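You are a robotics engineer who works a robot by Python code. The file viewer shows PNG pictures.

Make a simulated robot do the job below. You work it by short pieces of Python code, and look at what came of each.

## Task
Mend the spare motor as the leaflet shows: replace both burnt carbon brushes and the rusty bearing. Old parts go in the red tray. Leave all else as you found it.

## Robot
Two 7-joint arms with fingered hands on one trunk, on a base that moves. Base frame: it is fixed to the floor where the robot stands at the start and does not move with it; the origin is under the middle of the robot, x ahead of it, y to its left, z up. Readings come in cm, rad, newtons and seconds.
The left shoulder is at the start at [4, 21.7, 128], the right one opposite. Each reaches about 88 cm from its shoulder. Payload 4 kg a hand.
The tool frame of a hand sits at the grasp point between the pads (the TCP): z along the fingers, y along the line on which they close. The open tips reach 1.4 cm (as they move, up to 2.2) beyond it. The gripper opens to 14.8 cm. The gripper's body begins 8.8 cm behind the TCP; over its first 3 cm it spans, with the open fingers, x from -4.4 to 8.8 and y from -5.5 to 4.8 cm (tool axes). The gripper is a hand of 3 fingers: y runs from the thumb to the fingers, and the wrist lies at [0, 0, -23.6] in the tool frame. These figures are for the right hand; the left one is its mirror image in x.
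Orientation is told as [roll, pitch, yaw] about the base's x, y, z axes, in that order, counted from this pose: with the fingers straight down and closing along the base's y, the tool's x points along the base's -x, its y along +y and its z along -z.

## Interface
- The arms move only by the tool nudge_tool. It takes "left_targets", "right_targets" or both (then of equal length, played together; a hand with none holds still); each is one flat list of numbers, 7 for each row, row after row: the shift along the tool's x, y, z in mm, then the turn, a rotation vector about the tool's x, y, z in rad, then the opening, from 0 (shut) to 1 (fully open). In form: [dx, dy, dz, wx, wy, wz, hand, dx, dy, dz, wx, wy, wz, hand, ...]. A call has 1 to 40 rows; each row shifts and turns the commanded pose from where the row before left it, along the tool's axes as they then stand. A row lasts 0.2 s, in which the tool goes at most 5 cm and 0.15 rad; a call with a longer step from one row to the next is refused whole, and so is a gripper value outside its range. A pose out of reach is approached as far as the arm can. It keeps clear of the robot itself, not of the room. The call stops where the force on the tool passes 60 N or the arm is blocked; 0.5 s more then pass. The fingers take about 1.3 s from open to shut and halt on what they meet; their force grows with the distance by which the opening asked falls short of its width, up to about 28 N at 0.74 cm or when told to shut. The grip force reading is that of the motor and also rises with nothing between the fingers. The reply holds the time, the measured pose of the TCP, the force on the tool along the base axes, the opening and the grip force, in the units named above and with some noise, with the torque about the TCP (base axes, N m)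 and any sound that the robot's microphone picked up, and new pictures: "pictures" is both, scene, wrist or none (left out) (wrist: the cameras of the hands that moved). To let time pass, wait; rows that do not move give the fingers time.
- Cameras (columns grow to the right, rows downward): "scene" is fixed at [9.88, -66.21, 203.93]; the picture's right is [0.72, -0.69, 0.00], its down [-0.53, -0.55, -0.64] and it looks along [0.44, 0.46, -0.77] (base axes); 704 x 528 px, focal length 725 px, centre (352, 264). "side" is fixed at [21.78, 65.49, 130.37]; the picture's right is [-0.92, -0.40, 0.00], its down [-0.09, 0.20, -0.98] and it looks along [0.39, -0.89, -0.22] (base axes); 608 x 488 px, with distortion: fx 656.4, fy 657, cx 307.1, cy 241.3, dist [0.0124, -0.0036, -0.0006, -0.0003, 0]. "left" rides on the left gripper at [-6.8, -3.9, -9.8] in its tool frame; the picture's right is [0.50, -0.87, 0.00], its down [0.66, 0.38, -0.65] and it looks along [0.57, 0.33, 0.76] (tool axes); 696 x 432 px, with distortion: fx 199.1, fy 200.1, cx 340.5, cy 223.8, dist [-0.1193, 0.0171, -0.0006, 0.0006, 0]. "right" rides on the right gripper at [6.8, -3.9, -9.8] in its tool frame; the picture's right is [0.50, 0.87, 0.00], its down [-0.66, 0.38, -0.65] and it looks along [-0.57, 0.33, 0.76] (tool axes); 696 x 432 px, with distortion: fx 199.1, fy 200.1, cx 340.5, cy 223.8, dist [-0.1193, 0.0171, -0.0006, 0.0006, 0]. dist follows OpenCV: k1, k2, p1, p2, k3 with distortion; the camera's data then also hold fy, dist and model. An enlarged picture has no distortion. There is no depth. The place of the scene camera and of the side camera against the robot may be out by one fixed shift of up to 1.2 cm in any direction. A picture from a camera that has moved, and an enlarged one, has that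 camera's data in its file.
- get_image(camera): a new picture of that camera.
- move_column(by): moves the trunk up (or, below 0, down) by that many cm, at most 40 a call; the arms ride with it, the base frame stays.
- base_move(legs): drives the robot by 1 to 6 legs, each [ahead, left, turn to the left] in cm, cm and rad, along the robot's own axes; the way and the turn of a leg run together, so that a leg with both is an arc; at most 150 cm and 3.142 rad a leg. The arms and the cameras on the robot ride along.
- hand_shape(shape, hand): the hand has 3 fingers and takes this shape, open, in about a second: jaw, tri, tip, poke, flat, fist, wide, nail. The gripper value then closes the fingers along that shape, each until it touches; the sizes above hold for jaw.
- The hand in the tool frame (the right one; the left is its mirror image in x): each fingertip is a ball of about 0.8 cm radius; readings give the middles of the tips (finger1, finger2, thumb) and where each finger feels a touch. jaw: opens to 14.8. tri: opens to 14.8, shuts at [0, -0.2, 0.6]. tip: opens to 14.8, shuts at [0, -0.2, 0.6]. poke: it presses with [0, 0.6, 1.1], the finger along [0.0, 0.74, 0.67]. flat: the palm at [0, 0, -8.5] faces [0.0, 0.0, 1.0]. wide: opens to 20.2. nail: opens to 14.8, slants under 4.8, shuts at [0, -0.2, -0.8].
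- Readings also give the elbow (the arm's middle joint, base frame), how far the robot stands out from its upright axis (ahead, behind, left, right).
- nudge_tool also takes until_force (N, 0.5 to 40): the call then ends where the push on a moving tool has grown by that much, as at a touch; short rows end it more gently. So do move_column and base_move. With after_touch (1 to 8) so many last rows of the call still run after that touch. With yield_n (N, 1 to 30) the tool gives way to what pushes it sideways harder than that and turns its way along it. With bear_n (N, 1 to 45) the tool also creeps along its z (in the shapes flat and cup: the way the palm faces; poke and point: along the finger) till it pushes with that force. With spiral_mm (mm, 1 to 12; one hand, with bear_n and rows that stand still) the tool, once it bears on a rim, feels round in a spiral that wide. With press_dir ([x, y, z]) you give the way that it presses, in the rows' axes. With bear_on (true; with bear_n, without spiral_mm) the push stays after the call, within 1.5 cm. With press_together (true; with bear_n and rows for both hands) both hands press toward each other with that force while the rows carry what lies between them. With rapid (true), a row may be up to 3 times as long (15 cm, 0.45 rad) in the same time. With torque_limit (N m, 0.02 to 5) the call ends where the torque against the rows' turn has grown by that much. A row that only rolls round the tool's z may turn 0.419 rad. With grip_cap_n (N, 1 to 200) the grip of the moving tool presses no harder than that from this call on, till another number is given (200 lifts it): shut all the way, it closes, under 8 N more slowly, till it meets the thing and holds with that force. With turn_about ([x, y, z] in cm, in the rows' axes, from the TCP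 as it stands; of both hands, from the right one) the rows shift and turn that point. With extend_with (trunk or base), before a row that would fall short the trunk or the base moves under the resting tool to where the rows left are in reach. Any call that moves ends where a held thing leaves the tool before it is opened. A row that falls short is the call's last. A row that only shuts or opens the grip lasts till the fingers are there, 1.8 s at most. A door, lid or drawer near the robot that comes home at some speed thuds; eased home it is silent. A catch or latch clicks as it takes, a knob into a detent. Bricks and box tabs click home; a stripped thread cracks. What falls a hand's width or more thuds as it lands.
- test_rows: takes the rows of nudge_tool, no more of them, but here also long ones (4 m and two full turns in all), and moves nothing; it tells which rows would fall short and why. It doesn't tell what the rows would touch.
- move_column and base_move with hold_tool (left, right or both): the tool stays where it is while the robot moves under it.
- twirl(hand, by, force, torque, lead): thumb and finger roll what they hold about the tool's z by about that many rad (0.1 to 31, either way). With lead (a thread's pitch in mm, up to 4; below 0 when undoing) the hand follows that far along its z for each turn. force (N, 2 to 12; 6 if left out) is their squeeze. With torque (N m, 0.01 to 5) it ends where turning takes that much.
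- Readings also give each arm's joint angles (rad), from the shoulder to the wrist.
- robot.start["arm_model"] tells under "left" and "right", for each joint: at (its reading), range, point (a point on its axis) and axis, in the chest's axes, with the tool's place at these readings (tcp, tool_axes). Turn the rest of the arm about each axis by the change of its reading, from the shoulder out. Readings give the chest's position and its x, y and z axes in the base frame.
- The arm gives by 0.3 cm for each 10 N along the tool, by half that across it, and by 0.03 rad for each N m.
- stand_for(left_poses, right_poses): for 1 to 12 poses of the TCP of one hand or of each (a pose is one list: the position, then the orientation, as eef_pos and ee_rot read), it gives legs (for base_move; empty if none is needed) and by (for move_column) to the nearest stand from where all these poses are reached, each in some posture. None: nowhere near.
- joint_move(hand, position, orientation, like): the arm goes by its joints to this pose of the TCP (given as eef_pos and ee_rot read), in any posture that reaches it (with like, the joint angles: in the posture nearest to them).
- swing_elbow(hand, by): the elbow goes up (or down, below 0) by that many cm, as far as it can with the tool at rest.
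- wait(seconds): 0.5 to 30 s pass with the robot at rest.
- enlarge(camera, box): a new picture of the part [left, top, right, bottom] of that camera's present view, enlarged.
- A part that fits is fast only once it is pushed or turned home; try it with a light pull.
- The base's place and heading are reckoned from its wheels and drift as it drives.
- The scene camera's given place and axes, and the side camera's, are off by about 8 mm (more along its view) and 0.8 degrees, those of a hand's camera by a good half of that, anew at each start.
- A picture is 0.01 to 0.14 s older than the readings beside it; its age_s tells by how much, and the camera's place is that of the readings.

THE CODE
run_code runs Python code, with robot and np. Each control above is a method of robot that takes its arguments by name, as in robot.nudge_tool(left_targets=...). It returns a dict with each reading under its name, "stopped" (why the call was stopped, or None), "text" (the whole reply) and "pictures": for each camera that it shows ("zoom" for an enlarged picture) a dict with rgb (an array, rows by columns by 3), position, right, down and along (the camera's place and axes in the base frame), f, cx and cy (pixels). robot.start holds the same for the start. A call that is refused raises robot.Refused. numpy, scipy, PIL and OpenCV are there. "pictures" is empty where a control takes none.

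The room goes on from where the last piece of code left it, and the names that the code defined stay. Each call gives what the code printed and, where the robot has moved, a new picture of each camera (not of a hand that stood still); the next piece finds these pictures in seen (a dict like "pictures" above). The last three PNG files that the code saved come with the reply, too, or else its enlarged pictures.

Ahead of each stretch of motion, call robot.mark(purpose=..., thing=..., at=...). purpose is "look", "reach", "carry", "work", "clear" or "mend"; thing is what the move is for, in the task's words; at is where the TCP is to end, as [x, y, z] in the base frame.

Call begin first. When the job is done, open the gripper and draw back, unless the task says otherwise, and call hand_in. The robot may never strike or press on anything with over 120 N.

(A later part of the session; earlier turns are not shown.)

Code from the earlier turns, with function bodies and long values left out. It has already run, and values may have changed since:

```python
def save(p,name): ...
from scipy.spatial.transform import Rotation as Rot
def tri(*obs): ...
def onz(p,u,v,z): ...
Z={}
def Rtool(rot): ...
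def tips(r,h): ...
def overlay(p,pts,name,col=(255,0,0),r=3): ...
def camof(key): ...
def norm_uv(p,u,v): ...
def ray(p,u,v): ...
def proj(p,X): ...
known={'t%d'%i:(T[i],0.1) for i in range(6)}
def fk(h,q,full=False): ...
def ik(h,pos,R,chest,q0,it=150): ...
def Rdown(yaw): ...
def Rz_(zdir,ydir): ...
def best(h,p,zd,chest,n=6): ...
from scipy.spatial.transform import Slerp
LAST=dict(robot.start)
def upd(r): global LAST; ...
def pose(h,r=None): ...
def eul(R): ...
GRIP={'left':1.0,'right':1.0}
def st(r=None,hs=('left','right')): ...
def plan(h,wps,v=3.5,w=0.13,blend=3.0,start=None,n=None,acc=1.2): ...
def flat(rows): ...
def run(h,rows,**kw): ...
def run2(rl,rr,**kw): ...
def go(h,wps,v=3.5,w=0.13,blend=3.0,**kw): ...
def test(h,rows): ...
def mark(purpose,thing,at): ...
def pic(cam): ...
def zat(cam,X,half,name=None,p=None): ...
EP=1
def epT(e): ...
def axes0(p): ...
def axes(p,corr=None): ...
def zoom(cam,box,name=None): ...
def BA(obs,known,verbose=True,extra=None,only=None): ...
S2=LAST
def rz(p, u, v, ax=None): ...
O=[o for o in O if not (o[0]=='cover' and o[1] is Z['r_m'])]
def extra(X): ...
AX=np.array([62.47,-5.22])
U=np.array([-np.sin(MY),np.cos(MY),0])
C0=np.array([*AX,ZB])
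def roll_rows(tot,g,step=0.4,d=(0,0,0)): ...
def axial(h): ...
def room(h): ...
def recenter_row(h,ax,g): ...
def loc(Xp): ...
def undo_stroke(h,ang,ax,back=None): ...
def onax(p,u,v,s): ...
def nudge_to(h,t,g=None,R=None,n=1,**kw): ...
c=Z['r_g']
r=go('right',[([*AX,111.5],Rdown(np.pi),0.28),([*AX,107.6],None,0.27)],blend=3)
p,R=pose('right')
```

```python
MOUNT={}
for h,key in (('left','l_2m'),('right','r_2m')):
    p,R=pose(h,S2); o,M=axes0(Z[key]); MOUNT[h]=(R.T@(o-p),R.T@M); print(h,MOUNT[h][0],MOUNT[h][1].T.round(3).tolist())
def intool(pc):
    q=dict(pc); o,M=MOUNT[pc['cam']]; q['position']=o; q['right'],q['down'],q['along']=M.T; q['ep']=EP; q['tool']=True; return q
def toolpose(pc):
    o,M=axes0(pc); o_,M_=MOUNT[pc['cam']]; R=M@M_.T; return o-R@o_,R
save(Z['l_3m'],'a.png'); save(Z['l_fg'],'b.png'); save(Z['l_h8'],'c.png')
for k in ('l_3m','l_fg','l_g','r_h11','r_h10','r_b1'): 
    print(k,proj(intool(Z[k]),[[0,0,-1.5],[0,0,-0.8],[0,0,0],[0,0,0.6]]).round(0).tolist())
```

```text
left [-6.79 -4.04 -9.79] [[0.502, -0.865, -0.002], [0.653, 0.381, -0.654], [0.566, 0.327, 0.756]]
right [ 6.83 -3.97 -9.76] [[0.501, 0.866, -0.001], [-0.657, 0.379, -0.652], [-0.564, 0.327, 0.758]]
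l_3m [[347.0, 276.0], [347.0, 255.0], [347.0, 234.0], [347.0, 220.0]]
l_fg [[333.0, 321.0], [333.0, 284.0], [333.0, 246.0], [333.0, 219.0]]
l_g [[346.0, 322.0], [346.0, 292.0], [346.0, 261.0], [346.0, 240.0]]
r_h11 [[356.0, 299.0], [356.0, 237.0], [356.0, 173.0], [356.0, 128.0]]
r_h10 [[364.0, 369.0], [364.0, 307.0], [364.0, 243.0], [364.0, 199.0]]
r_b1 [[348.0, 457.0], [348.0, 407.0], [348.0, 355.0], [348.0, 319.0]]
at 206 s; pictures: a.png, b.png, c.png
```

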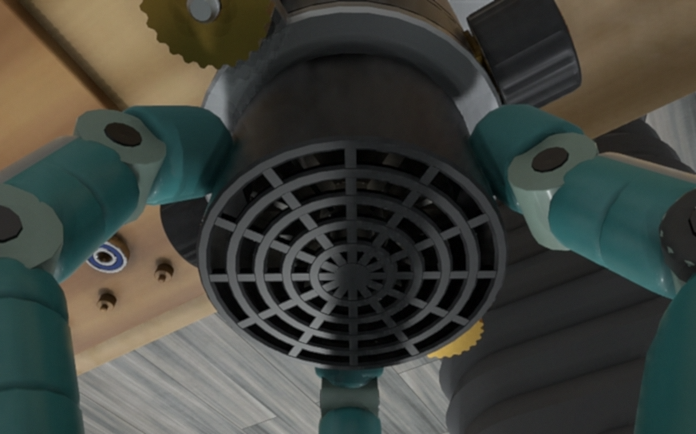

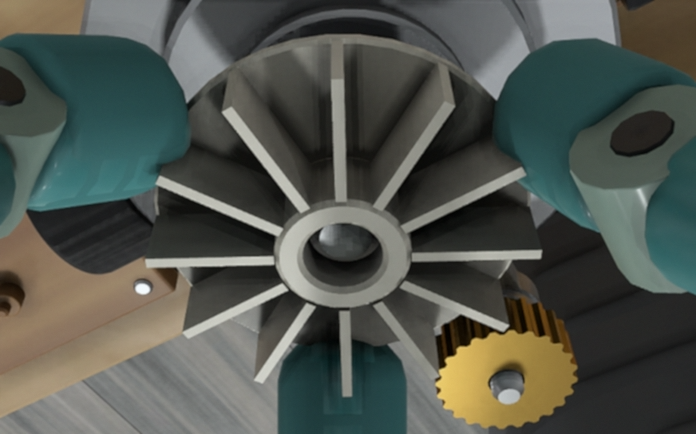

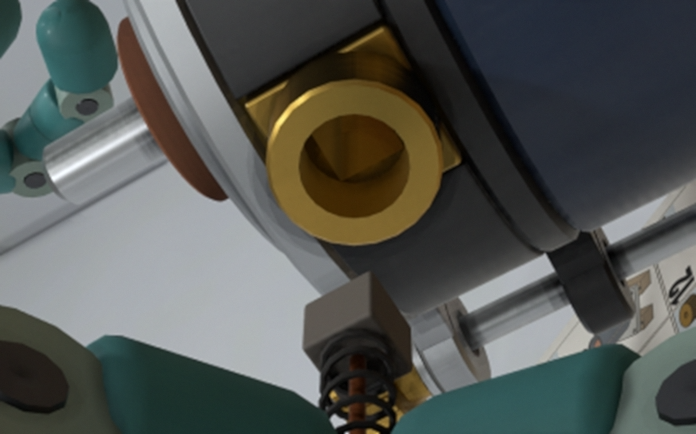

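```python
def nomM(h):
    s=1 if h=='right' else -1
    al=np.array([-s*np.cos(np.pi/6)*0.654,np.sin(np.pi/6)*0.654,np.sqrt(1-0.654**2)]); ri=np.array([0.5,s*np.cos(np.pi/6),0]); return np.array([s*6.80,-3.925,-9.8]),np.stack([ri,np.cross(al,ri),al],1)
for h in ('left','right'): MOUNT[h]=nomM(h); print(MOUNT[h][1].T.round(3).tolist())
for i in range(3):
    r_=robot.get_image(camera='right'); pc=r_['pictures']['right']; pc['cam']='right'; print(toolpose(pc)[0],r_.get('right_eef_pos'))
print(pose('right')[0])
O2=[('cover',Z['l_3m'],351,276,3),('rodF',Z['l_3m'],203,9,4),('shaft',Z['r_b1'],335,328,4),
 ('holR',Z['sc_h2'],368,256,3),('holR',Z['r_h2'],351,195,4),('holR',Z['r_h12'],335,153,4),('holL',Z['l_h3'],356,208,4),('holL',Z['si_h'],291,253,3),('holL',Z['l_h8'],355,164,4),
 ('brL',Z['l_brs2'],497,98,6),('brL',Z['sc_brs'],221,101,3),('brR',Z['sc_brs'],385,246,3),('brR',Z['l_brs'],96,252,6),('brg',Z['l_brg'],410,322,5),
 ('aL1',intool(Z['l_h6']),347.5,240,1.5),('aL2',intool(Z['l_fg']),343,257,2),('aR1',intool(Z['r_h10']),350,250,1.5),('aR2',intool(Z['r_b1']),340,380,1.5),('aR3',intool(Z['r_h11']),349,303,3)]
known['aL1']=(np.array([0,0,.4]),np.array([.015,.015,2]),EP); known['aL2']=(np.array([-.03,-.02,-0.08]),np.array([.04,.04,.08]),EP)
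known['aR1']=(np.array([0,0,0.]),np.array([.015,.015,2]),EP); known['aR2']=(np.array([0,0,-.4]),np.array([.015,.015,2]),EP); known['aR3']=(np.array([0,0,-1.35]),np.array([.04,.04,.15]),EP)
def extra2(X):
    c=(X['rodF']+X['rodN'])/2; m=(X['holL']+X['holR'])/2
    return extra(X)+[*(m[:2]-c[:2])/.06,(X['holL'][2]-X['holR'][2])/.04,(X['holL'][2]-X['capL'][2])/.04]
X=BA(O+O2,known,extra=extra2,only=['cover','shaft','rodF','rodN','capR','capL','holL','holR','brg','bNR','brR','brL','aL1','aL2','aR1','aR2','aR3'])
```

```text
[[0.5, -0.866, 0.0], [0.655, 0.378, -0.654], [0.566, 0.327, 0.756]]
[[0.5, 0.866, 0.0], [-0.655, 0.378, -0.654], [-0.566, 0.327, 0.756]]
[ 62.46  -5.24 107.56] None
[ 62.46  -5.24 107.56] None
[ 62.46  -5.24 107.56] None
[ 62.67  -5.12 107.56]
scene [-0.56  0.31  2.32] [ -1.6 -13.9   6.3]
side [-0.04  0.31  0.4 ] [-6.4 -3.7  1.1]
left [-0.11  0.16 -0.29] [ 7.5  2.3 -0.8]
right [0.12 0.11 0.44] [ 6.3 -0.8  2. ]
{0: array([-0.07, -0.12, -0.02, -4.47])}
aL1 [ 0.   -0.    0.28] le(-0,0)
aL2 [-0.02  0.01 -0.24] le(0,-1)
aR1 [-0.01 -0.01 -0.06] ri(1,0)
aR2 [ 0.    0.   -0.35] ri(-0,-0)
aR3 [ 0.01  0.03 -1.47] ri(-1,-0)
bNR [51.34 10.73 87.48] ri(-1,-2) le(-0,0) le(-0,-0) ri(-1,-1) ri(1,0) le(1,-1) sc(0,-0) le(-1,0) ri(0,-1) le(-1,2)
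brL [53.52 39.75 91.9 ] sc(0,1) le(-1,-1) le(-1,-0) sc(-1,-1)
brR [53.57 34.75 91.9 ] sc(-0,0) ri(-0,-0) le(-0,-0) sc(0,-0) sc(-1,-1) le(-1,0)
brg [57.27 17.96 88.12] le(-1,0) ri(-0,-2) ri(1,0) le(1,-1) sc(0,0) le(-1,3) le(0,3)
capL [ 62.49   1.26 101.6 ] si(-0,0) le(3,5) le(2,1)
capR [ 62.6  -11.58 101.61] ri(-0,2) sc(-1,0) ri(-2,-0) sc(-2,-0) ri(1,5)
cover [ 62.52  -5.15 107.57] sc(0,0) si(1,1) le(1,-1) ri(0,1) le(-2,1) le(3,-0)
holL [ 62.47   0.16 101.59] le(-1,1) si(-0,0) le(1,-1)
holR [ 62.58 -10.51 101.59] sc(-0,-0) ri(-7,3) ri(7,-3)
rodF [ 68.22  -5.11 105.22] sc(1,0) si(-1,-0) le(2,-1) ri(-1,2) le(-2,3) ri(-1,-0) ri(-0,3) le(3,-0)
rodN [ 56.81  -5.2  105.22] sc(-0,0) si(-1,-0) le(2,1) ri(-1,2) le(-2,-1) ri(-2,1)
shaft [ 62.5   -5.16 107.  ] sc(-1,0) si(0,-1) ri(3,-0) le(2,-5) le(5,1) ri(-0,-11)
at 206 s; pictures: none, as the robot has not moved
```

```python
for k,e in dict(r_h2=(0.06,-9.39,-0.06),r_h3=(0.21,-6.95,-0.13),r_h4=(-0.01,-6.8,-0.06),r_h5=(-0.14,-7.33,-0.04),r_h6=(-0.15,-8.56,0.0),r_h7=(0.15,-5.04,-0.11),r_h8=(0.02,-5.08,-0.22),r_h9=(0.19,-6.54,0.01),r_h10=(0.05,-7.02,-0.12),r_h11=(-0.04,-5.97,-0.04),r_h12=(-0.07,-10.92,-0.07),
  l_h3=(0.21,9.09,-0.07),l_h4=(-0.16,6.18,-0.08),l_h5=(0.37,5.27,-0.25),l_h6=(0.13,6.39,0.23),l_h7=(0.17,5.36,0.04),l_h8=(0.17,11.98,-0.03)).items():
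    t=loc(toolpose(Z[k])[0]); print(k,t,np.array(e),(t-e).round(2))
for k in ('r_2m','r_f','r_g'): print(k,toolpose(Z[k])[0])
```

```text
r_h2 [-0.01 -9.44 -0.1 ] [ 0.06 -9.39 -0.06] [-0.07 -0.05 -0.04]
r_h3 [ 0.04 -6.75 -0.1 ] [ 0.21 -6.95 -0.13] [-0.17  0.2   0.03]
r_h4 [-0.02 -6.73  0.1 ] [-0.01 -6.8  -0.06] [-0.01  0.07  0.16]
r_h5 [-0.19 -7.25 -0.12] [-0.14 -7.33 -0.04] [-0.05  0.08 -0.08]
r_h6 [-0.36 -8.5  -0.01] [-0.15 -8.56  0.  ] [-0.21  0.06 -0.01]
r_h7 [ 0.06 -5.09 -0.05] [ 0.15 -5.04 -0.11] [-0.09 -0.05  0.06]
r_h8 [-0.19 -5.05 -0.05] [ 0.02 -5.08 -0.22] [-0.21  0.03  0.17]
r_h9 [ 0.13 -6.34 -0.05] [ 0.19 -6.54  0.01] [-0.06  0.2  -0.06]
r_h10 [ 0.07 -6.96 -0.1 ] [ 0.05 -7.02 -0.12] [0.02 0.06 0.02]
r_h11 [-0.06 -5.95 -0.06] [-0.04 -5.97 -0.04] [-0.02  0.02 -0.02]
r_h12 [ -0.08 -11.03   0.02] [ -0.07 -10.92  -0.07] [-0.01 -0.11  0.09]
l_h3 [ 0.04  8.99 -0.08] [ 0.21  9.09 -0.07] [-0.17 -0.1  -0.01]
l_h4 [-0.07  6.09 -0.19] [-0.16  6.18 -0.08] [ 0.09 -0.09 -0.11]
l_h5 [ 0.24  5.23 -0.04] [ 0.37  5.27 -0.25] [-0.13 -0.04  0.21]
l_h6 [0.13 6.27 0.13] [0.13 6.39 0.23] [ 0.   -0.12 -0.1 ]
l_h7 [ 0.12  5.18 -0.16] [0.17 5.36 0.04] [-0.05 -0.18 -0.2 ]
l_h8 [ 0.12 11.93  0.  ] [ 0.17 11.98 -0.03] [-0.05 -0.05  0.03]
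r_2m [ 62.44 -19.05 101.71]
r_f [ 62.3  -19.01 101.72]
r_g [ 62.42 -18.98 101.61]
at 206 s; pictures: none, as the robot has not moved
```

```python
EST={h:[np.array(LAST[h+'_eef_pos'],float),0.08**2] for h in ('left','right')}
def meas(h,z,s=0.08):
    p,v=EST[h]; k=v/(v+s*s); EST[h]=[p+k*(np.array(z)-p),v*(1-k)]
def pose(h,r=None):
    if r is not None: return np.array(r[h+'_eef_pos'],float),Rtool(r[h+'_ee_rot'])
    return EST[h][0].copy(),Rtool(LAST[h+'_ee_rot'])
def _after(r,moves,kw,R0):
    for h in ('left','right'):
        if h in moves:
            p=EST[h][0].copy(); R=R0[h]; d=0; a=0
            for row in moves[h]:
                p=p+R@row[:3]/10; R=R@Rot.from_rotvec(row[3:6]).as_matrix(); d+=np.linalg.norm(row[:3])/10; a+=np.linalg.norm(row[3:6])
            v=EST[h][1]+0.025**2+(0.006*d)**2+(0.04*a)**2
            if r['stopped'] or 'bear_n' in kw or 'yield_n' in kw or np.linalg.norm(r[h+'_contact_force'])>3 or np.linalg.norm(p-r[h+'_eef_pos'])>0.45: v=1e2
            EST[h]=[p,v]
        else: EST[h][1]+=0.015**2
        meas(h,r[h+'_eef_pos'])
def resync(r):
    for h in ('left','right'): EST[h]=[np.array(r[h+'_eef_pos'],float),0.08**2]
def run(h,rows,**kw):
    rows=np.array(rows,float).reshape(-1,7)
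    for i in range(0,len(rows),40):
        R0={h:pose(h)[1]}; part=rows[i:i+40]
        r=upd(robot.nudge_tool(**{h+'_targets':flat(part)},**kw)); GRIP[h]=float(part[-1,6]); _after(r,{h:part},kw,R0)
        if r['stopped']: break
    return r
def run2(rl,rr,**kw):
    n=max(len(rl),len(rr)); pad=lambda a:np.vstack([a]+[[0,0,0,0,0,0,a[-1,6]]]*(n-len(a)))
    rl,rr=pad(np.array(rl,float)),pad(np.array(rr,float))
    for i in range(0,n,40):
        R0={h:pose(h)[1] for h in ('left','right')}
        r=upd(robot.nudge_tool(left_targets=flat(rl[i:i+40]),right_targets=flat(rr[i:i+40]),**kw)); GRIP['left']=rl[i:i+40][-1,6];GRIP['right']=rr[i:i+40][-1,6]
        _after(r,{'left':rl[i:i+40],'right':rr[i:i+40]},kw,R0)
        if r['stopped']: break
    return r
_seen_t={}
def zt(h,z,half,name=None):
    """enlarge round the point z cm along the tool axis; fuses the picture's pose into the estimate"""
    pc=pic(h)
    if _seen_t.get(h)!=LAST['time_s']: meas(h,toolpose(pc)[0]); _seen_t[h]=LAST['time_s']
    q=intool(pc); u,v=proj(q,[0,0,z])[0]; hh=half*432/696
    pz=zoom(h,[round(u-half),round(v-hh),round(u+half),round(v+hh)],name)
    pz['position']=np.array(pz['position'])+EST[h][0]-toolpose(pz)[0]
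    return pz
def tz(pc,u,v,z):
    o,d=ray(intool(pc),u,v); return (o+d*(z-o[2])/d[2]).round(2)
meas('right',toolpose(Z['r_b1'])[0]); print(pose('right')[0])
e=tz(Z['r_b1'],335,328,0.56); e2=tz(Z['r_b1'],335,207,107.56-104.62); print(e,e2)
AX=np.array([62.51,-5.16]); C0=np.array([*AX,101.6])
```

```text
[ 62.56  -5.18 107.56]
[-0.08 -0.01  0.56] [-0.1  -0.02  2.94]
at 206 s; pictures: none, as the robot has not moved
```

```python
r=go('right',[([62.49,-5.17,104.6],None,0.24)],v=1.5)
r=run('right',[[0,0,1.3,0,0,0,0.24]]*5,until_force=2); st(hs=['right']); print(pose('right')[0],r['right_fingertips'])
r=run('right',[[0,0,0,0,0,0,0]]*2,grip_cap_n=18); st(hs=['right']); print(pose('right')[0],r['right_fingertips'])
zt('right',-0.5,55,'a.png'); zat('left',[*AX,104.5],45,'b.png');
```

```text
t 209.0 stopped: None right joints allow a turn about the tool's z of: [4.189, -2.269]
  right [62.62, -5.24, 104.0] [0.001, 0.003, 3.141] F [-0.1, -0.4, -0.1] M [0.01, 0.01, 0.0] w 3.54 g 0.1 q [1.422, 0.07, -1.361, 1.461, -2.51, 2.178, -0.974]
[ 62.54  -5.22 103.96] [[2.25, 1.37, -0.82], [-2.24, 1.21, -0.78], [-0.02, -2.59, -0.83]]
t 210.2 stopped: stopped in row 2 (left hand): the held thing left the tool; the commanded pose is now the measured one right joints allow a turn about the tool's z of: [4.189, -2.269] heard: thud, thud stopped in row 2 (left hand): the held thing left the tool; the commanded pose is now the measured one
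  right [62.7, -5.25, 103.99] [-0.001, 0.003, 3.141] F [0.0, -0.3, 2.6] M [0.01, 0.0, 0.0] w 2.63 g 17.5 q [1.426, 0.072, -1.36, 1.463, -2.508, 2.178, -0.976]
     right_mean force [0.39, 0.44, 1.95]
     right_touch [[1.29, 0.68, -0.28], [-1.31, 0.67, -0.4], [-0.01, -1.57, -0.29]]
[ 62.7   -5.25 103.99] [[1.71, 0.96, -0.91], [-1.67, 0.91, -1.01], [0.0, -2.13, -0.85]]
at 210 s; pictures: scene, right, left, side, a.png, b.png
```

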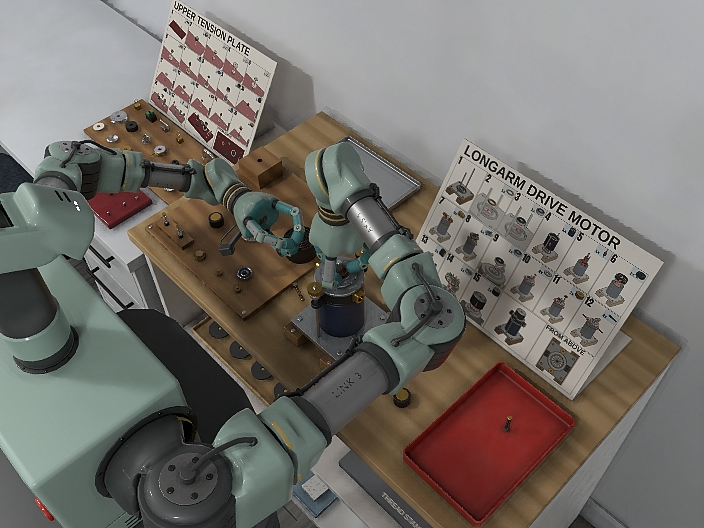

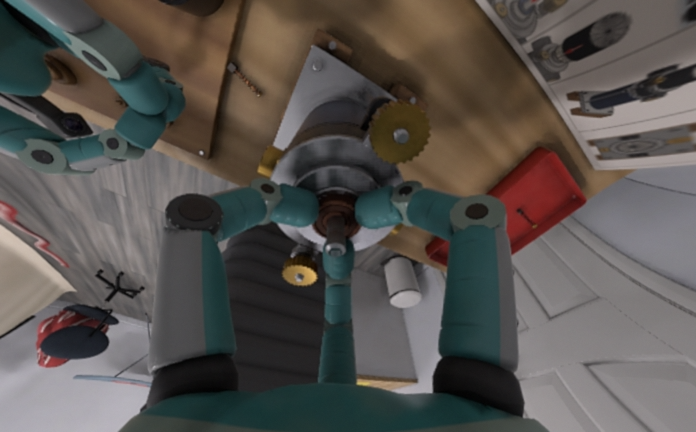

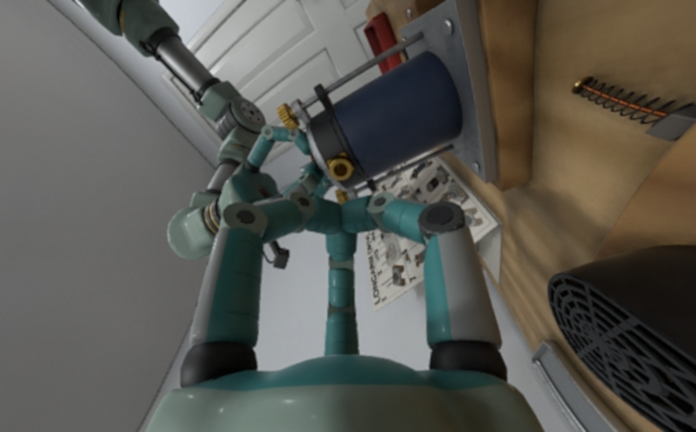

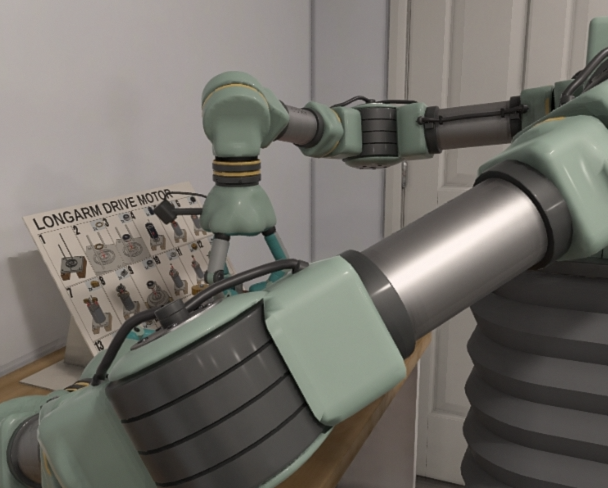

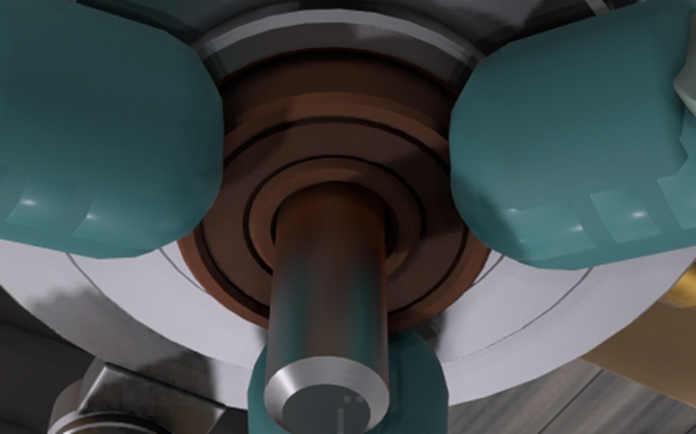

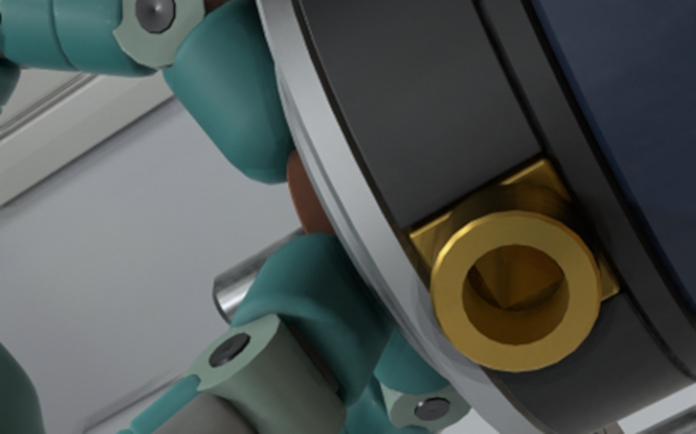

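```python
st(hs=['left'])
Z['sc_d']=zoom('scene',[270,265,330,310],'a.png')
Z['r_d']=zoom('right',[190,40,300,120],'b.png')
Z['l_d']=zoom('left',[550,50,696,160],'c.png')
```

```text
t 210.2 stopped: stopped in row 2 (left hand): the held thing left the tool; the commanded pose is now the measured one right joints allow a turn about the tool's z of: [4.189, -2.269] heard: thud, thud stopped in row 2 (left hand): the held thing left the tool; the commanded pose is now the measured one
  left [62.53, 6.81, 101.55] [1.573, -0.003, -3.134] F [-0.1, -0.3, -1.0] M [0.01, 0.03, 0.01] w 0.0 g 4.5 q [1.0, 0.897, -1.496, 1.288, -0.44, 1.386, 0.679]
     left_mean force [-0.11, 0.09, 0.11]
at 210 s; pictures: a.png, b.png, c.png
```

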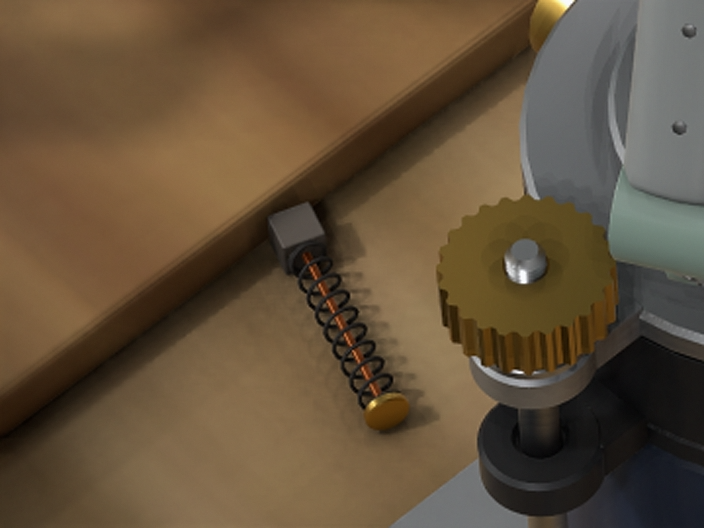

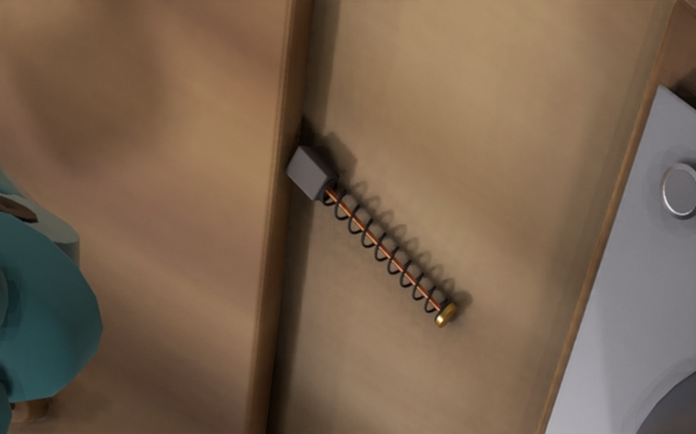

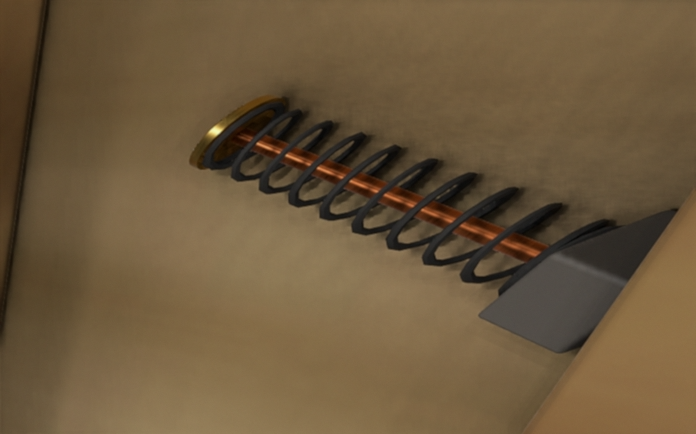

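```python
meas('right',[62.55,-5.2,103.96],0.05)
mark('work','rusty bearing: pull off the shaft',[*AX,108])
r=run('right',[[0,0,-2,0,0,0,0]]*6,until_force=22); st(hs=['right']); print(pose('right')[0],r['right_fingertips'])
zt('right',-0.5,55,'a.png'); zat('left',[*AX,104.5],45,'b.png');
```

```text
t 211.8 stopped: None right joints allow a turn about the tool's z of: [4.189, -2.269]
  right [62.67, -5.32, 105.21] [0.001, 0.003, 3.141] F [-0.4, 0.7, 0.0] M [0.04, -0.02, -0.02] w 2.59 g 12.9 q [1.484, 0.075, -1.396, 1.459, -2.424, 2.142, -0.944]
     right_touch [[1.35, 0.56, -0.29], [-1.27, 0.73, -0.27], [0.02, -1.55, -0.2]]
[ 62.59  -5.23 105.19] [[1.71, 0.96, -0.91], [-1.64, 1.0, -0.95], [0.0, -2.13, -0.85]]
at 212 s; pictures: scene, right, side, a.png, b.png
```

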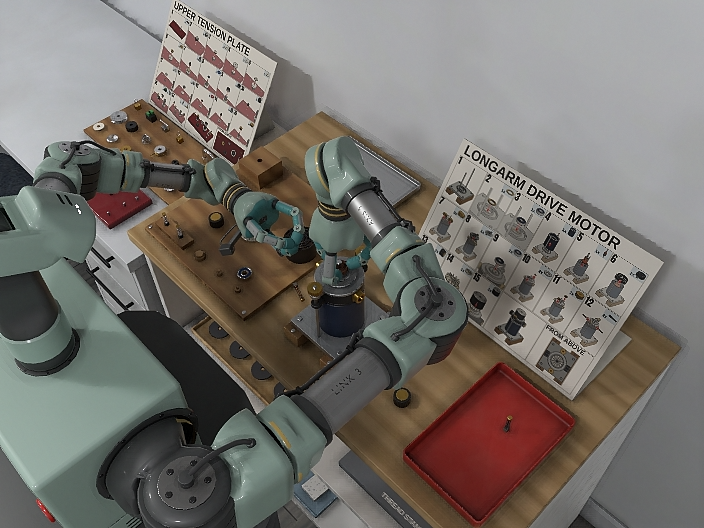

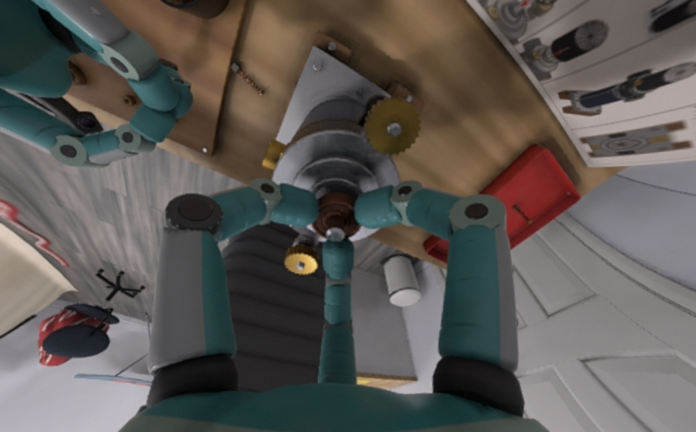

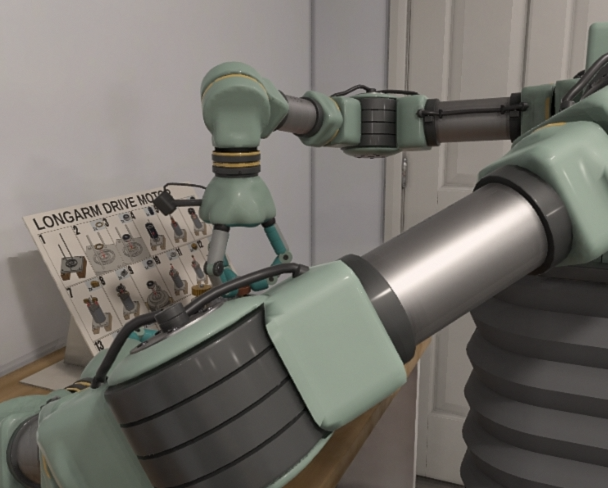

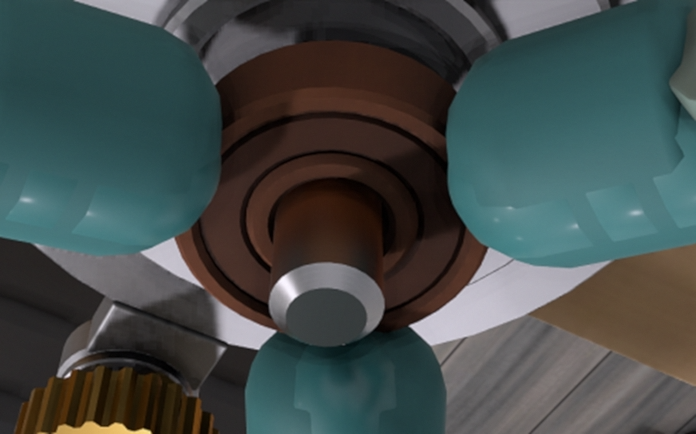

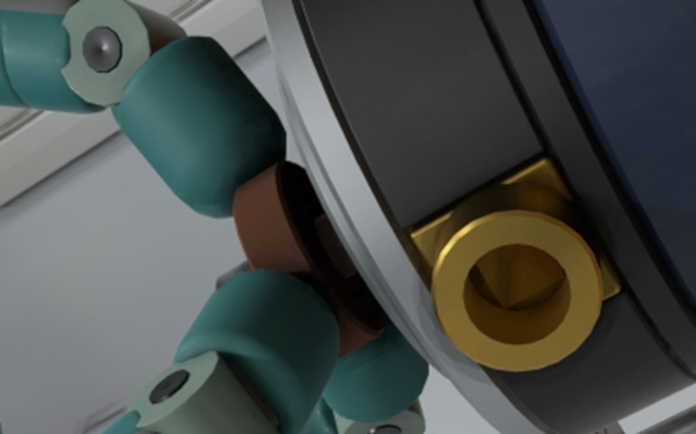

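```python
r=run('right',[[0,0,-4,0,0,0,0]]*7,until_force=12); st(hs=['right']); print(pose('right')[0])
Z['r_seat']=zt('right',3,55,'a.png')
if not r['stopped']:
    TR2=np.array([60.5,-41.0]); p,R=pose('right')
    mark('carry','rusty bearing to the red tray',[*TR2,87])
    r=go('right',[([p[0],p[1],110.5],None,None),([61.5,-22,107],None,None),([*TR2,98],None,None),([*TR2,88.2],None,None)],blend=4); st(hs=['right'])
    r=run('right',[[0,0,2,0,0,0,0]]*10,until_force=2); st(hs=['right'])
    Z['sc_seat']=zoom('scene',[310,245,370,290],'b.png')
    Z['sc_d2']=zoom('scene',[270,265,330,310]); 
print(tri((Z['sc_d'],386,412),(Z['r_d'],447,317),(Z['l_d'],236,130)),tri((Z['sc_d'],297,228),(Z['r_d'],306,172)))
```

```text
t 213.7 stopped: None right joints allow a turn about the tool's z of: [4.189, -2.269]
  right [62.59, -5.3, 108.08] [0.001, 0.003, 3.141] F [0.7, -0.3, -0.4] M [0.01, 0.0, 0.05] w 2.59 g 12.6 q [1.541, 0.073, -1.388, 1.454, -2.388, 2.171, -0.956]
     right_touch [[1.29, 0.62, -0.43], [-1.25, 0.74, -0.34], [0.04, -1.53, -0.25]]
[ 62.57  -5.27 108.01]
t 218.3 stopped: None right joints allow a turn about the tool's z of: [4.538, -1.92]
  right [60.48, -41.09, 88.21] [-0.001, 0.003, 3.141] F [0.2, -0.4, -0.1] M [0.02, -0.01, 0.02] w 2.52 g 12.4 q [1.098, 0.909, -1.391, 1.728, -2.409, 1.703, -1.272]
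     right_touch [[1.38, 0.64, -0.2], [-1.22, 0.68, -0.33], [0.0, -1.57, -0.19]]
t 220.8 stopped: stopped in row 10 (right hand): the force on the tool changed by as much as was asked; the commanded pose now lies on the row's line, as far along as the tool got right joints allow a turn about the tool's z of: [4.538, -1.92] stopped in row 10 (right hand): the force on the tool changed by as much as was asked; the commanded pose now lies on the row's line, as far along as the tool got
  right [60.45, -40.92, 86.82] [-0.001, 0.003, 3.141] F [0.5, -0.8, 0.5] M [-0.02, -0.02, -0.01] w 2.53 g 14.4 q [1.072, 0.897, -1.393, 1.705, -2.417, 1.67, -1.265]
     right_touch [[1.33, 0.6, -0.31], [-1.29, 0.57, -0.27], [0.07, -1.73, -0.26]]
(array([61.89,  5.54, 86.4 ]), [0.02, 0.02, 0.01]) (array([63.31,  9.48, 86.65]), [0.05, 0.05])
at 221 s; pictures: scene, right, side, a.png, b.png
```

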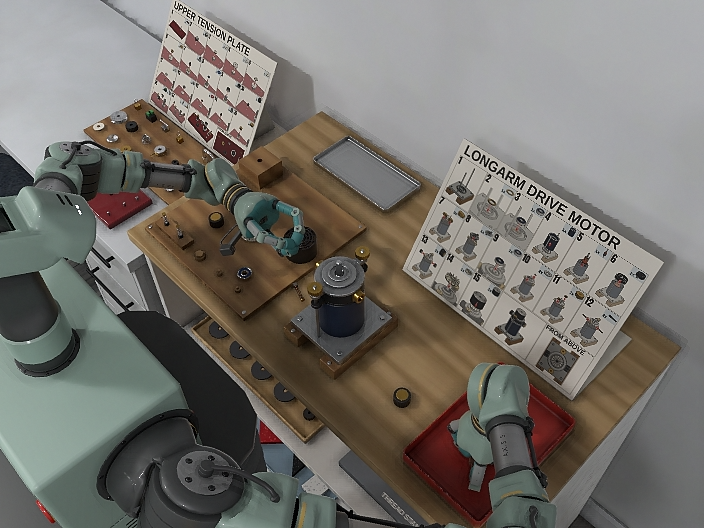

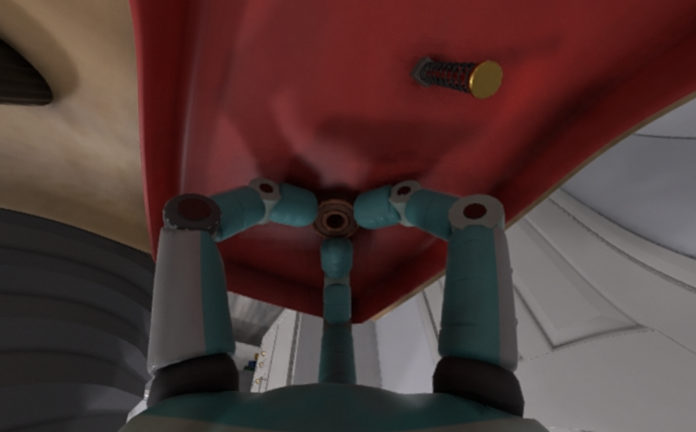

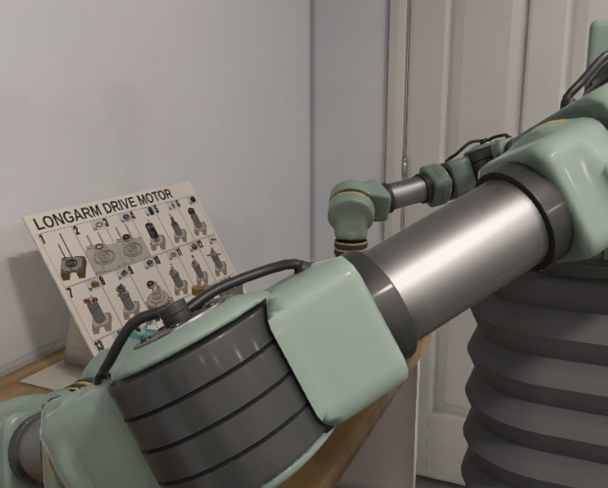

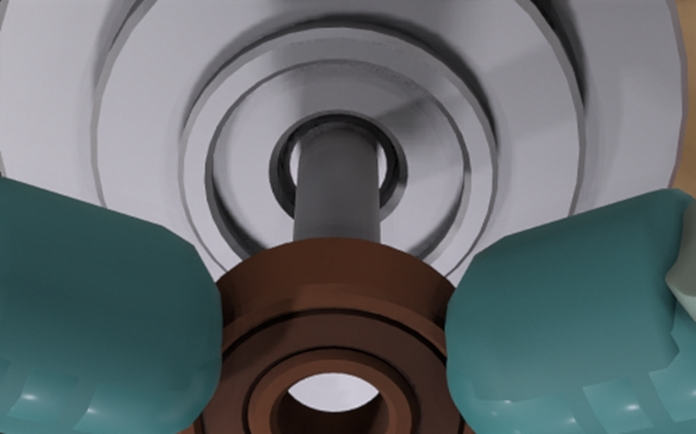

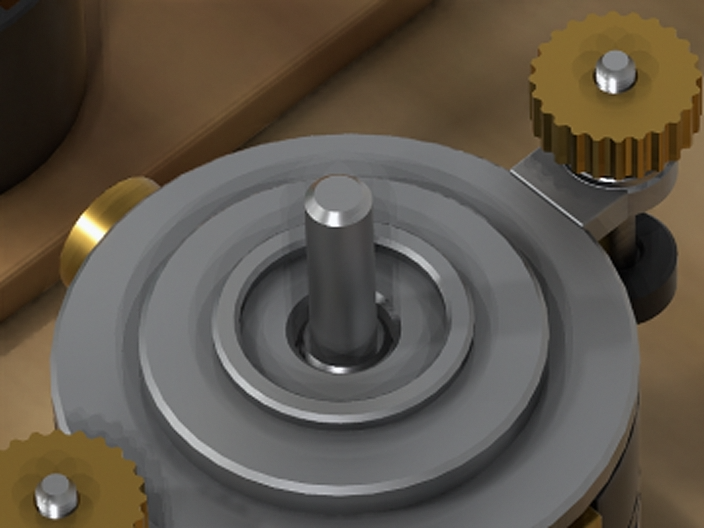

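```python
mark('clear','rusty bearing',[*TR2,96])
r=run('right',[[0,0,0,0,0,0,0.27]])
def segdist(pts,Xp):
    out=[]
    for a,b in ((pts[1],pts[3]),(pts[3],pts[5])):
        t=np.clip((Xp-a)@(b-a)/((b-a)@(b-a)),0,1); out.append(np.linalg.norm(a+t*(b-a)-Xp))
    return min(out)
G=np.array([62.6,7.55,86.1])
yawB=np.radians(160-270)
for ch in ([13.6,-10.2,128],[13.6,15,128],[15.6,15,124]):
    q,e,er,pts=ik('right',G,Rdown(yawB),ch,LAST['right_joint angles'])
    print(ch,q,round(e,2),pts[3],[round(segdist(pts,np.array(x)),1) for x in ([56.8,-5.2,105.2],[62.5,-5.2,107],[59.5,-2,103])])
p,R=pose('right')
rr=plan('right',[([p[0],p[1],100],None,0.27),([60,-20,114],None,0.2),([61,5,113],Rdown(yawB),0.13),([62.6,8.5,100],None,None),(G,None,None)])
print(robot.test_rows(right_targets=flat(rr))['text'],len(rr))
```

```text
[13.6, -10.2, 128] [ 1.27 -0.38 -1.84  0.64 -2.06  1.51 -2.14] 1.92 [ 48.24 -15.57 117.9 ] [np.float64(8.1), np.float64(7.7), np.float64(8.9)]
[13.6, 15, 128] [ 1.41  0.32 -1.95  1.52 -2.08  1.35 -1.91] 0.0 [ 52.04 -15.39 121.62] [np.float64(10.0), np.float64(9.1), np.float64(10.4)]
[15.6, 15, 124] [ 1.49  0.36 -1.94  1.67 -2.08  1.4  -1.84] 0.0 [ 54.08 -16.77 120.47] [np.float64(9.6), np.float64(8.2), np.float64(10.0)]
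right hand would fall short: row 30 (row 30: the arm would meet the other arm; short by 0.6 cm and 0.0 rad; the last pose is in reach with the trunk moved by -5.0 cm; with extend_with the robot looks for a place from which the rows are in reach)
right fingertips at the last pose, as now bent (base frame): [[64.8, 9.3, 86.8], [63.1, 4.8, 86.8], [60.1, 8.4, 86.8]] 30
at 222 s; pictures: scene, right, side
```

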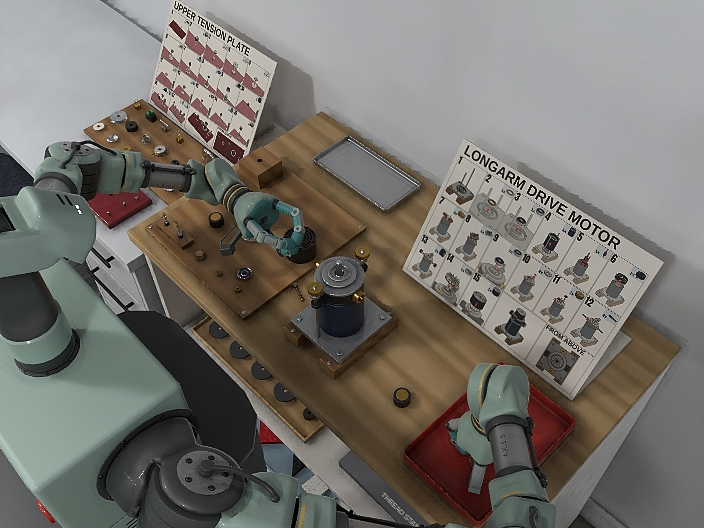

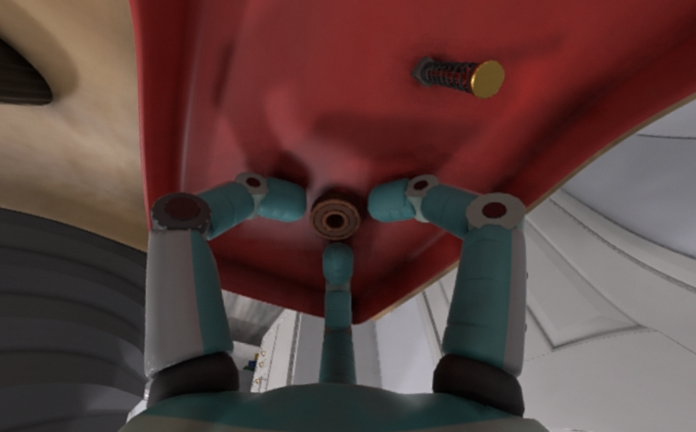

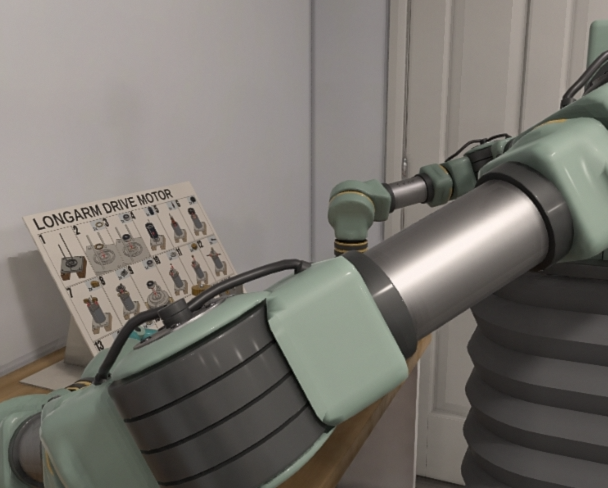

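```python
BRG=np.array([57.27,17.96]); yb=np.radians(143)
p,R=pose('left'); Rb=Rdown(yb)
rl=plan('left',[([60,15,100],Slerp([0,1],Rot.from_matrix(np.array([R,Rb])))([0.75])[0].as_matrix(),0.27),([*BRG,96],Rb,0.27),([*BRG,91.3],Rb,0.27)],blend=3)
p,R=pose('right')
rr=plan('right',[([p[0],p[1],97],None,0.27),([61,-31,114],Rdown(np.pi+0.5),0.2)],blend=5,n=len(rl))
t=robot.test_rows(left_targets=flat(rl),right_targets=flat(rr)); print(t['text'],len(rl))
if 'every row' in t['text']:
    mark('reach','new bearing',[*BRG,91.3])
    r=run2(rl,rr); st()
    Z['l_nb']=zt('left',3.2,50,'a.png'); print(pose('left')[0])
```

```text
every row is in reach
left fingertips at the last pose, as now bent (base frame): [[56.7, 18.0, 92.1], [57.5, 17.4, 92.0], [57.7, 18.5, 92.0]]
right fingertips at the last pose, as now bent (base frame): [[63.8, -31.1, 114.7], [59.6, -33.4, 114.7], [59.7, -28.6, 114.7]] 16
t 226.5 stopped: None left joints allow a turn about the tool's z of: [4.712, -1.92] right joints allow a turn about the tool's z of: [5.236, -1.396]
  left [57.13, 17.87, 91.24] [0.002, 0.0, 2.501] F [-0.5, 0.4, -0.7] M [0.01, -0.01, 0.03] w 3.88 g 0.1 q [1.703, 0.867, -2.182, 1.936, -2.025, 1.25, 1.655]
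  right [61.12, -31.1, 113.86] [0.001, 0.0, -2.646] F [0.4, 0.2, -0.2] M [0.03, 0.05, 0.01] w 3.04 g 0.0 q [1.737, 0.731, -1.464, 1.819, -2.162, 2.178, -1.723]
[57.12 17.84 91.22]
at 227 s; pictures: scene, right, left, side, a.png
```

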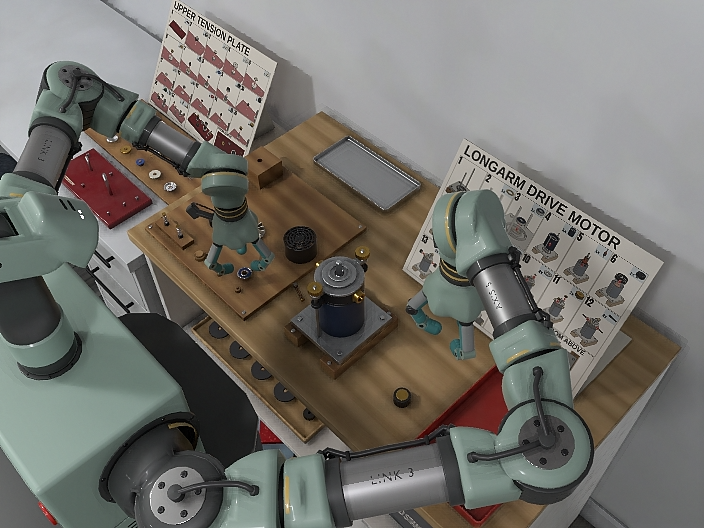

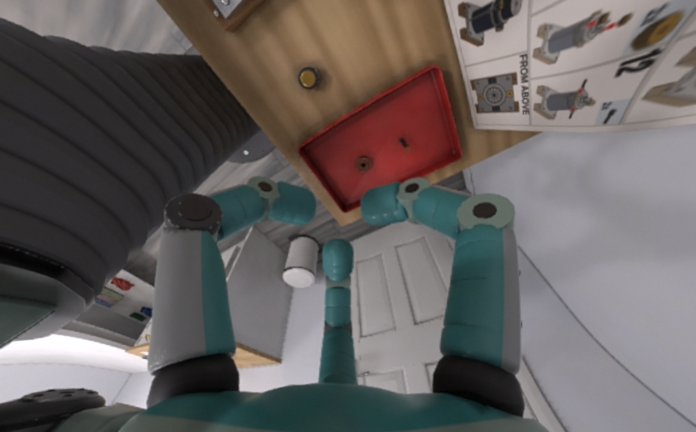

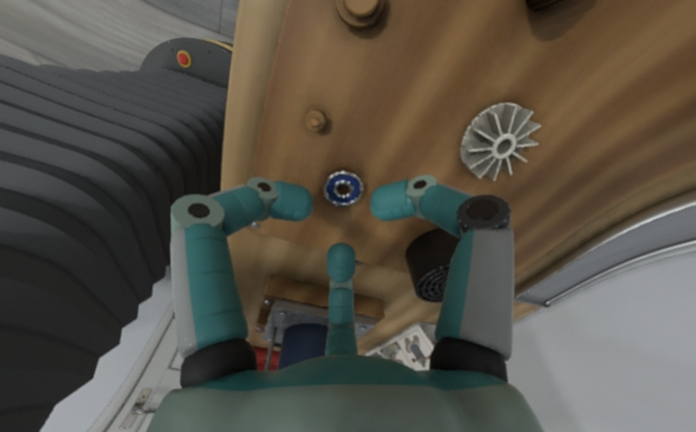

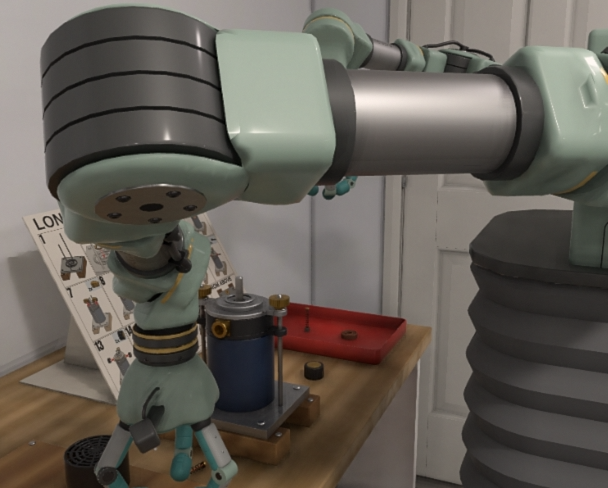

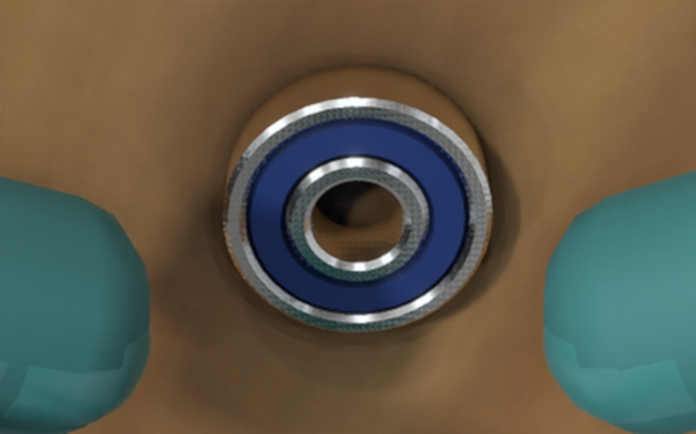

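```python
p,R=pose('left'); e=tz(Z['l_nb'],358,221,p[2]-88.12); w=p+R@e; print(e,w)
tg=np.array([(w[0]+BRG[0])/2,(w[1]+BRG[1])/2,87.48])
mark('reach','new bearing',tg)
r=go('left',[(tg,Rb,0.26)],v=1.6); st(hs=['left']); print(pose('left')[0])
r=run('left',[[0,0,0,0,0,0,0]]*2,grip_cap_n=12); st(hs=['left']); print(r['left_fingertips'])
mark('carry','new bearing to the shaft',[*AX,108.2])
r=run('left',[[0,0,-5,0,0,0,0],[0,0,-10,0,0,0,0]]); st(hs=['left'])
Z['l_nb2']=zt('left',-0.3,50,'a.png'); zat('scene',pose('left')[0],35,'b.png');
```

```text
[ 0.03 -0.15  3.1 ] [57.23 17.94 88.12]
t 227.8 stopped: None left joints allow a turn about the tool's z of: [4.712, -1.92]
  left [57.22, 17.97, 87.54] [-0.004, 0.001, 2.493] F [-0.1, 0.3, -0.5] M [0.0, 0.0, -0.01] w 3.9 g 0.1 q [1.613, 0.846, -2.18, 1.883, -2.073, 1.19, 1.677]
[57.24 17.96 87.5 ]
t 229.0 stopped: None left joints allow a turn about the tool's z of: [4.712, -1.92]
  left [57.2, 17.93, 87.59] [-0.004, 0.001, 2.493] F [-0.6, -0.2, 3.2] M [-0.03, -0.03, 0.05] w 2.53 g 5.3 q [1.613, 0.846, -2.18, 1.885, -2.073, 1.19, 1.677]
     left_mean force [0.05, -0.25, 0.71]
     left_touch [[-1.18, 0.87, -0.34], [1.32, 0.62, -0.31], [-0.1, -1.48, -0.27]]
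[[-1.69, 0.87, -0.74], [1.63, 1.01, -0.93], [0.04, -2.07, -0.87]]
t 230.1 stopped: None left joints allow a turn about the tool's z of: [4.712, -1.92]
  left [57.31, 17.94, 89.0] [-0.004, 0.001, 2.493] F [0.5, -0.1, 0.2] M [-0.02, 0.01, -0.04] w 2.35 g 12.0 q [1.644, 0.857, -2.175, 1.904, -2.061, 1.218, 1.665]
     left_touch [[-1.1, 0.92, -0.16], [1.38, 0.35, -0.09], [-0.27, -1.45, -0.13]]
at 230 s; pictures: scene, left, side, a.png, b.png
```

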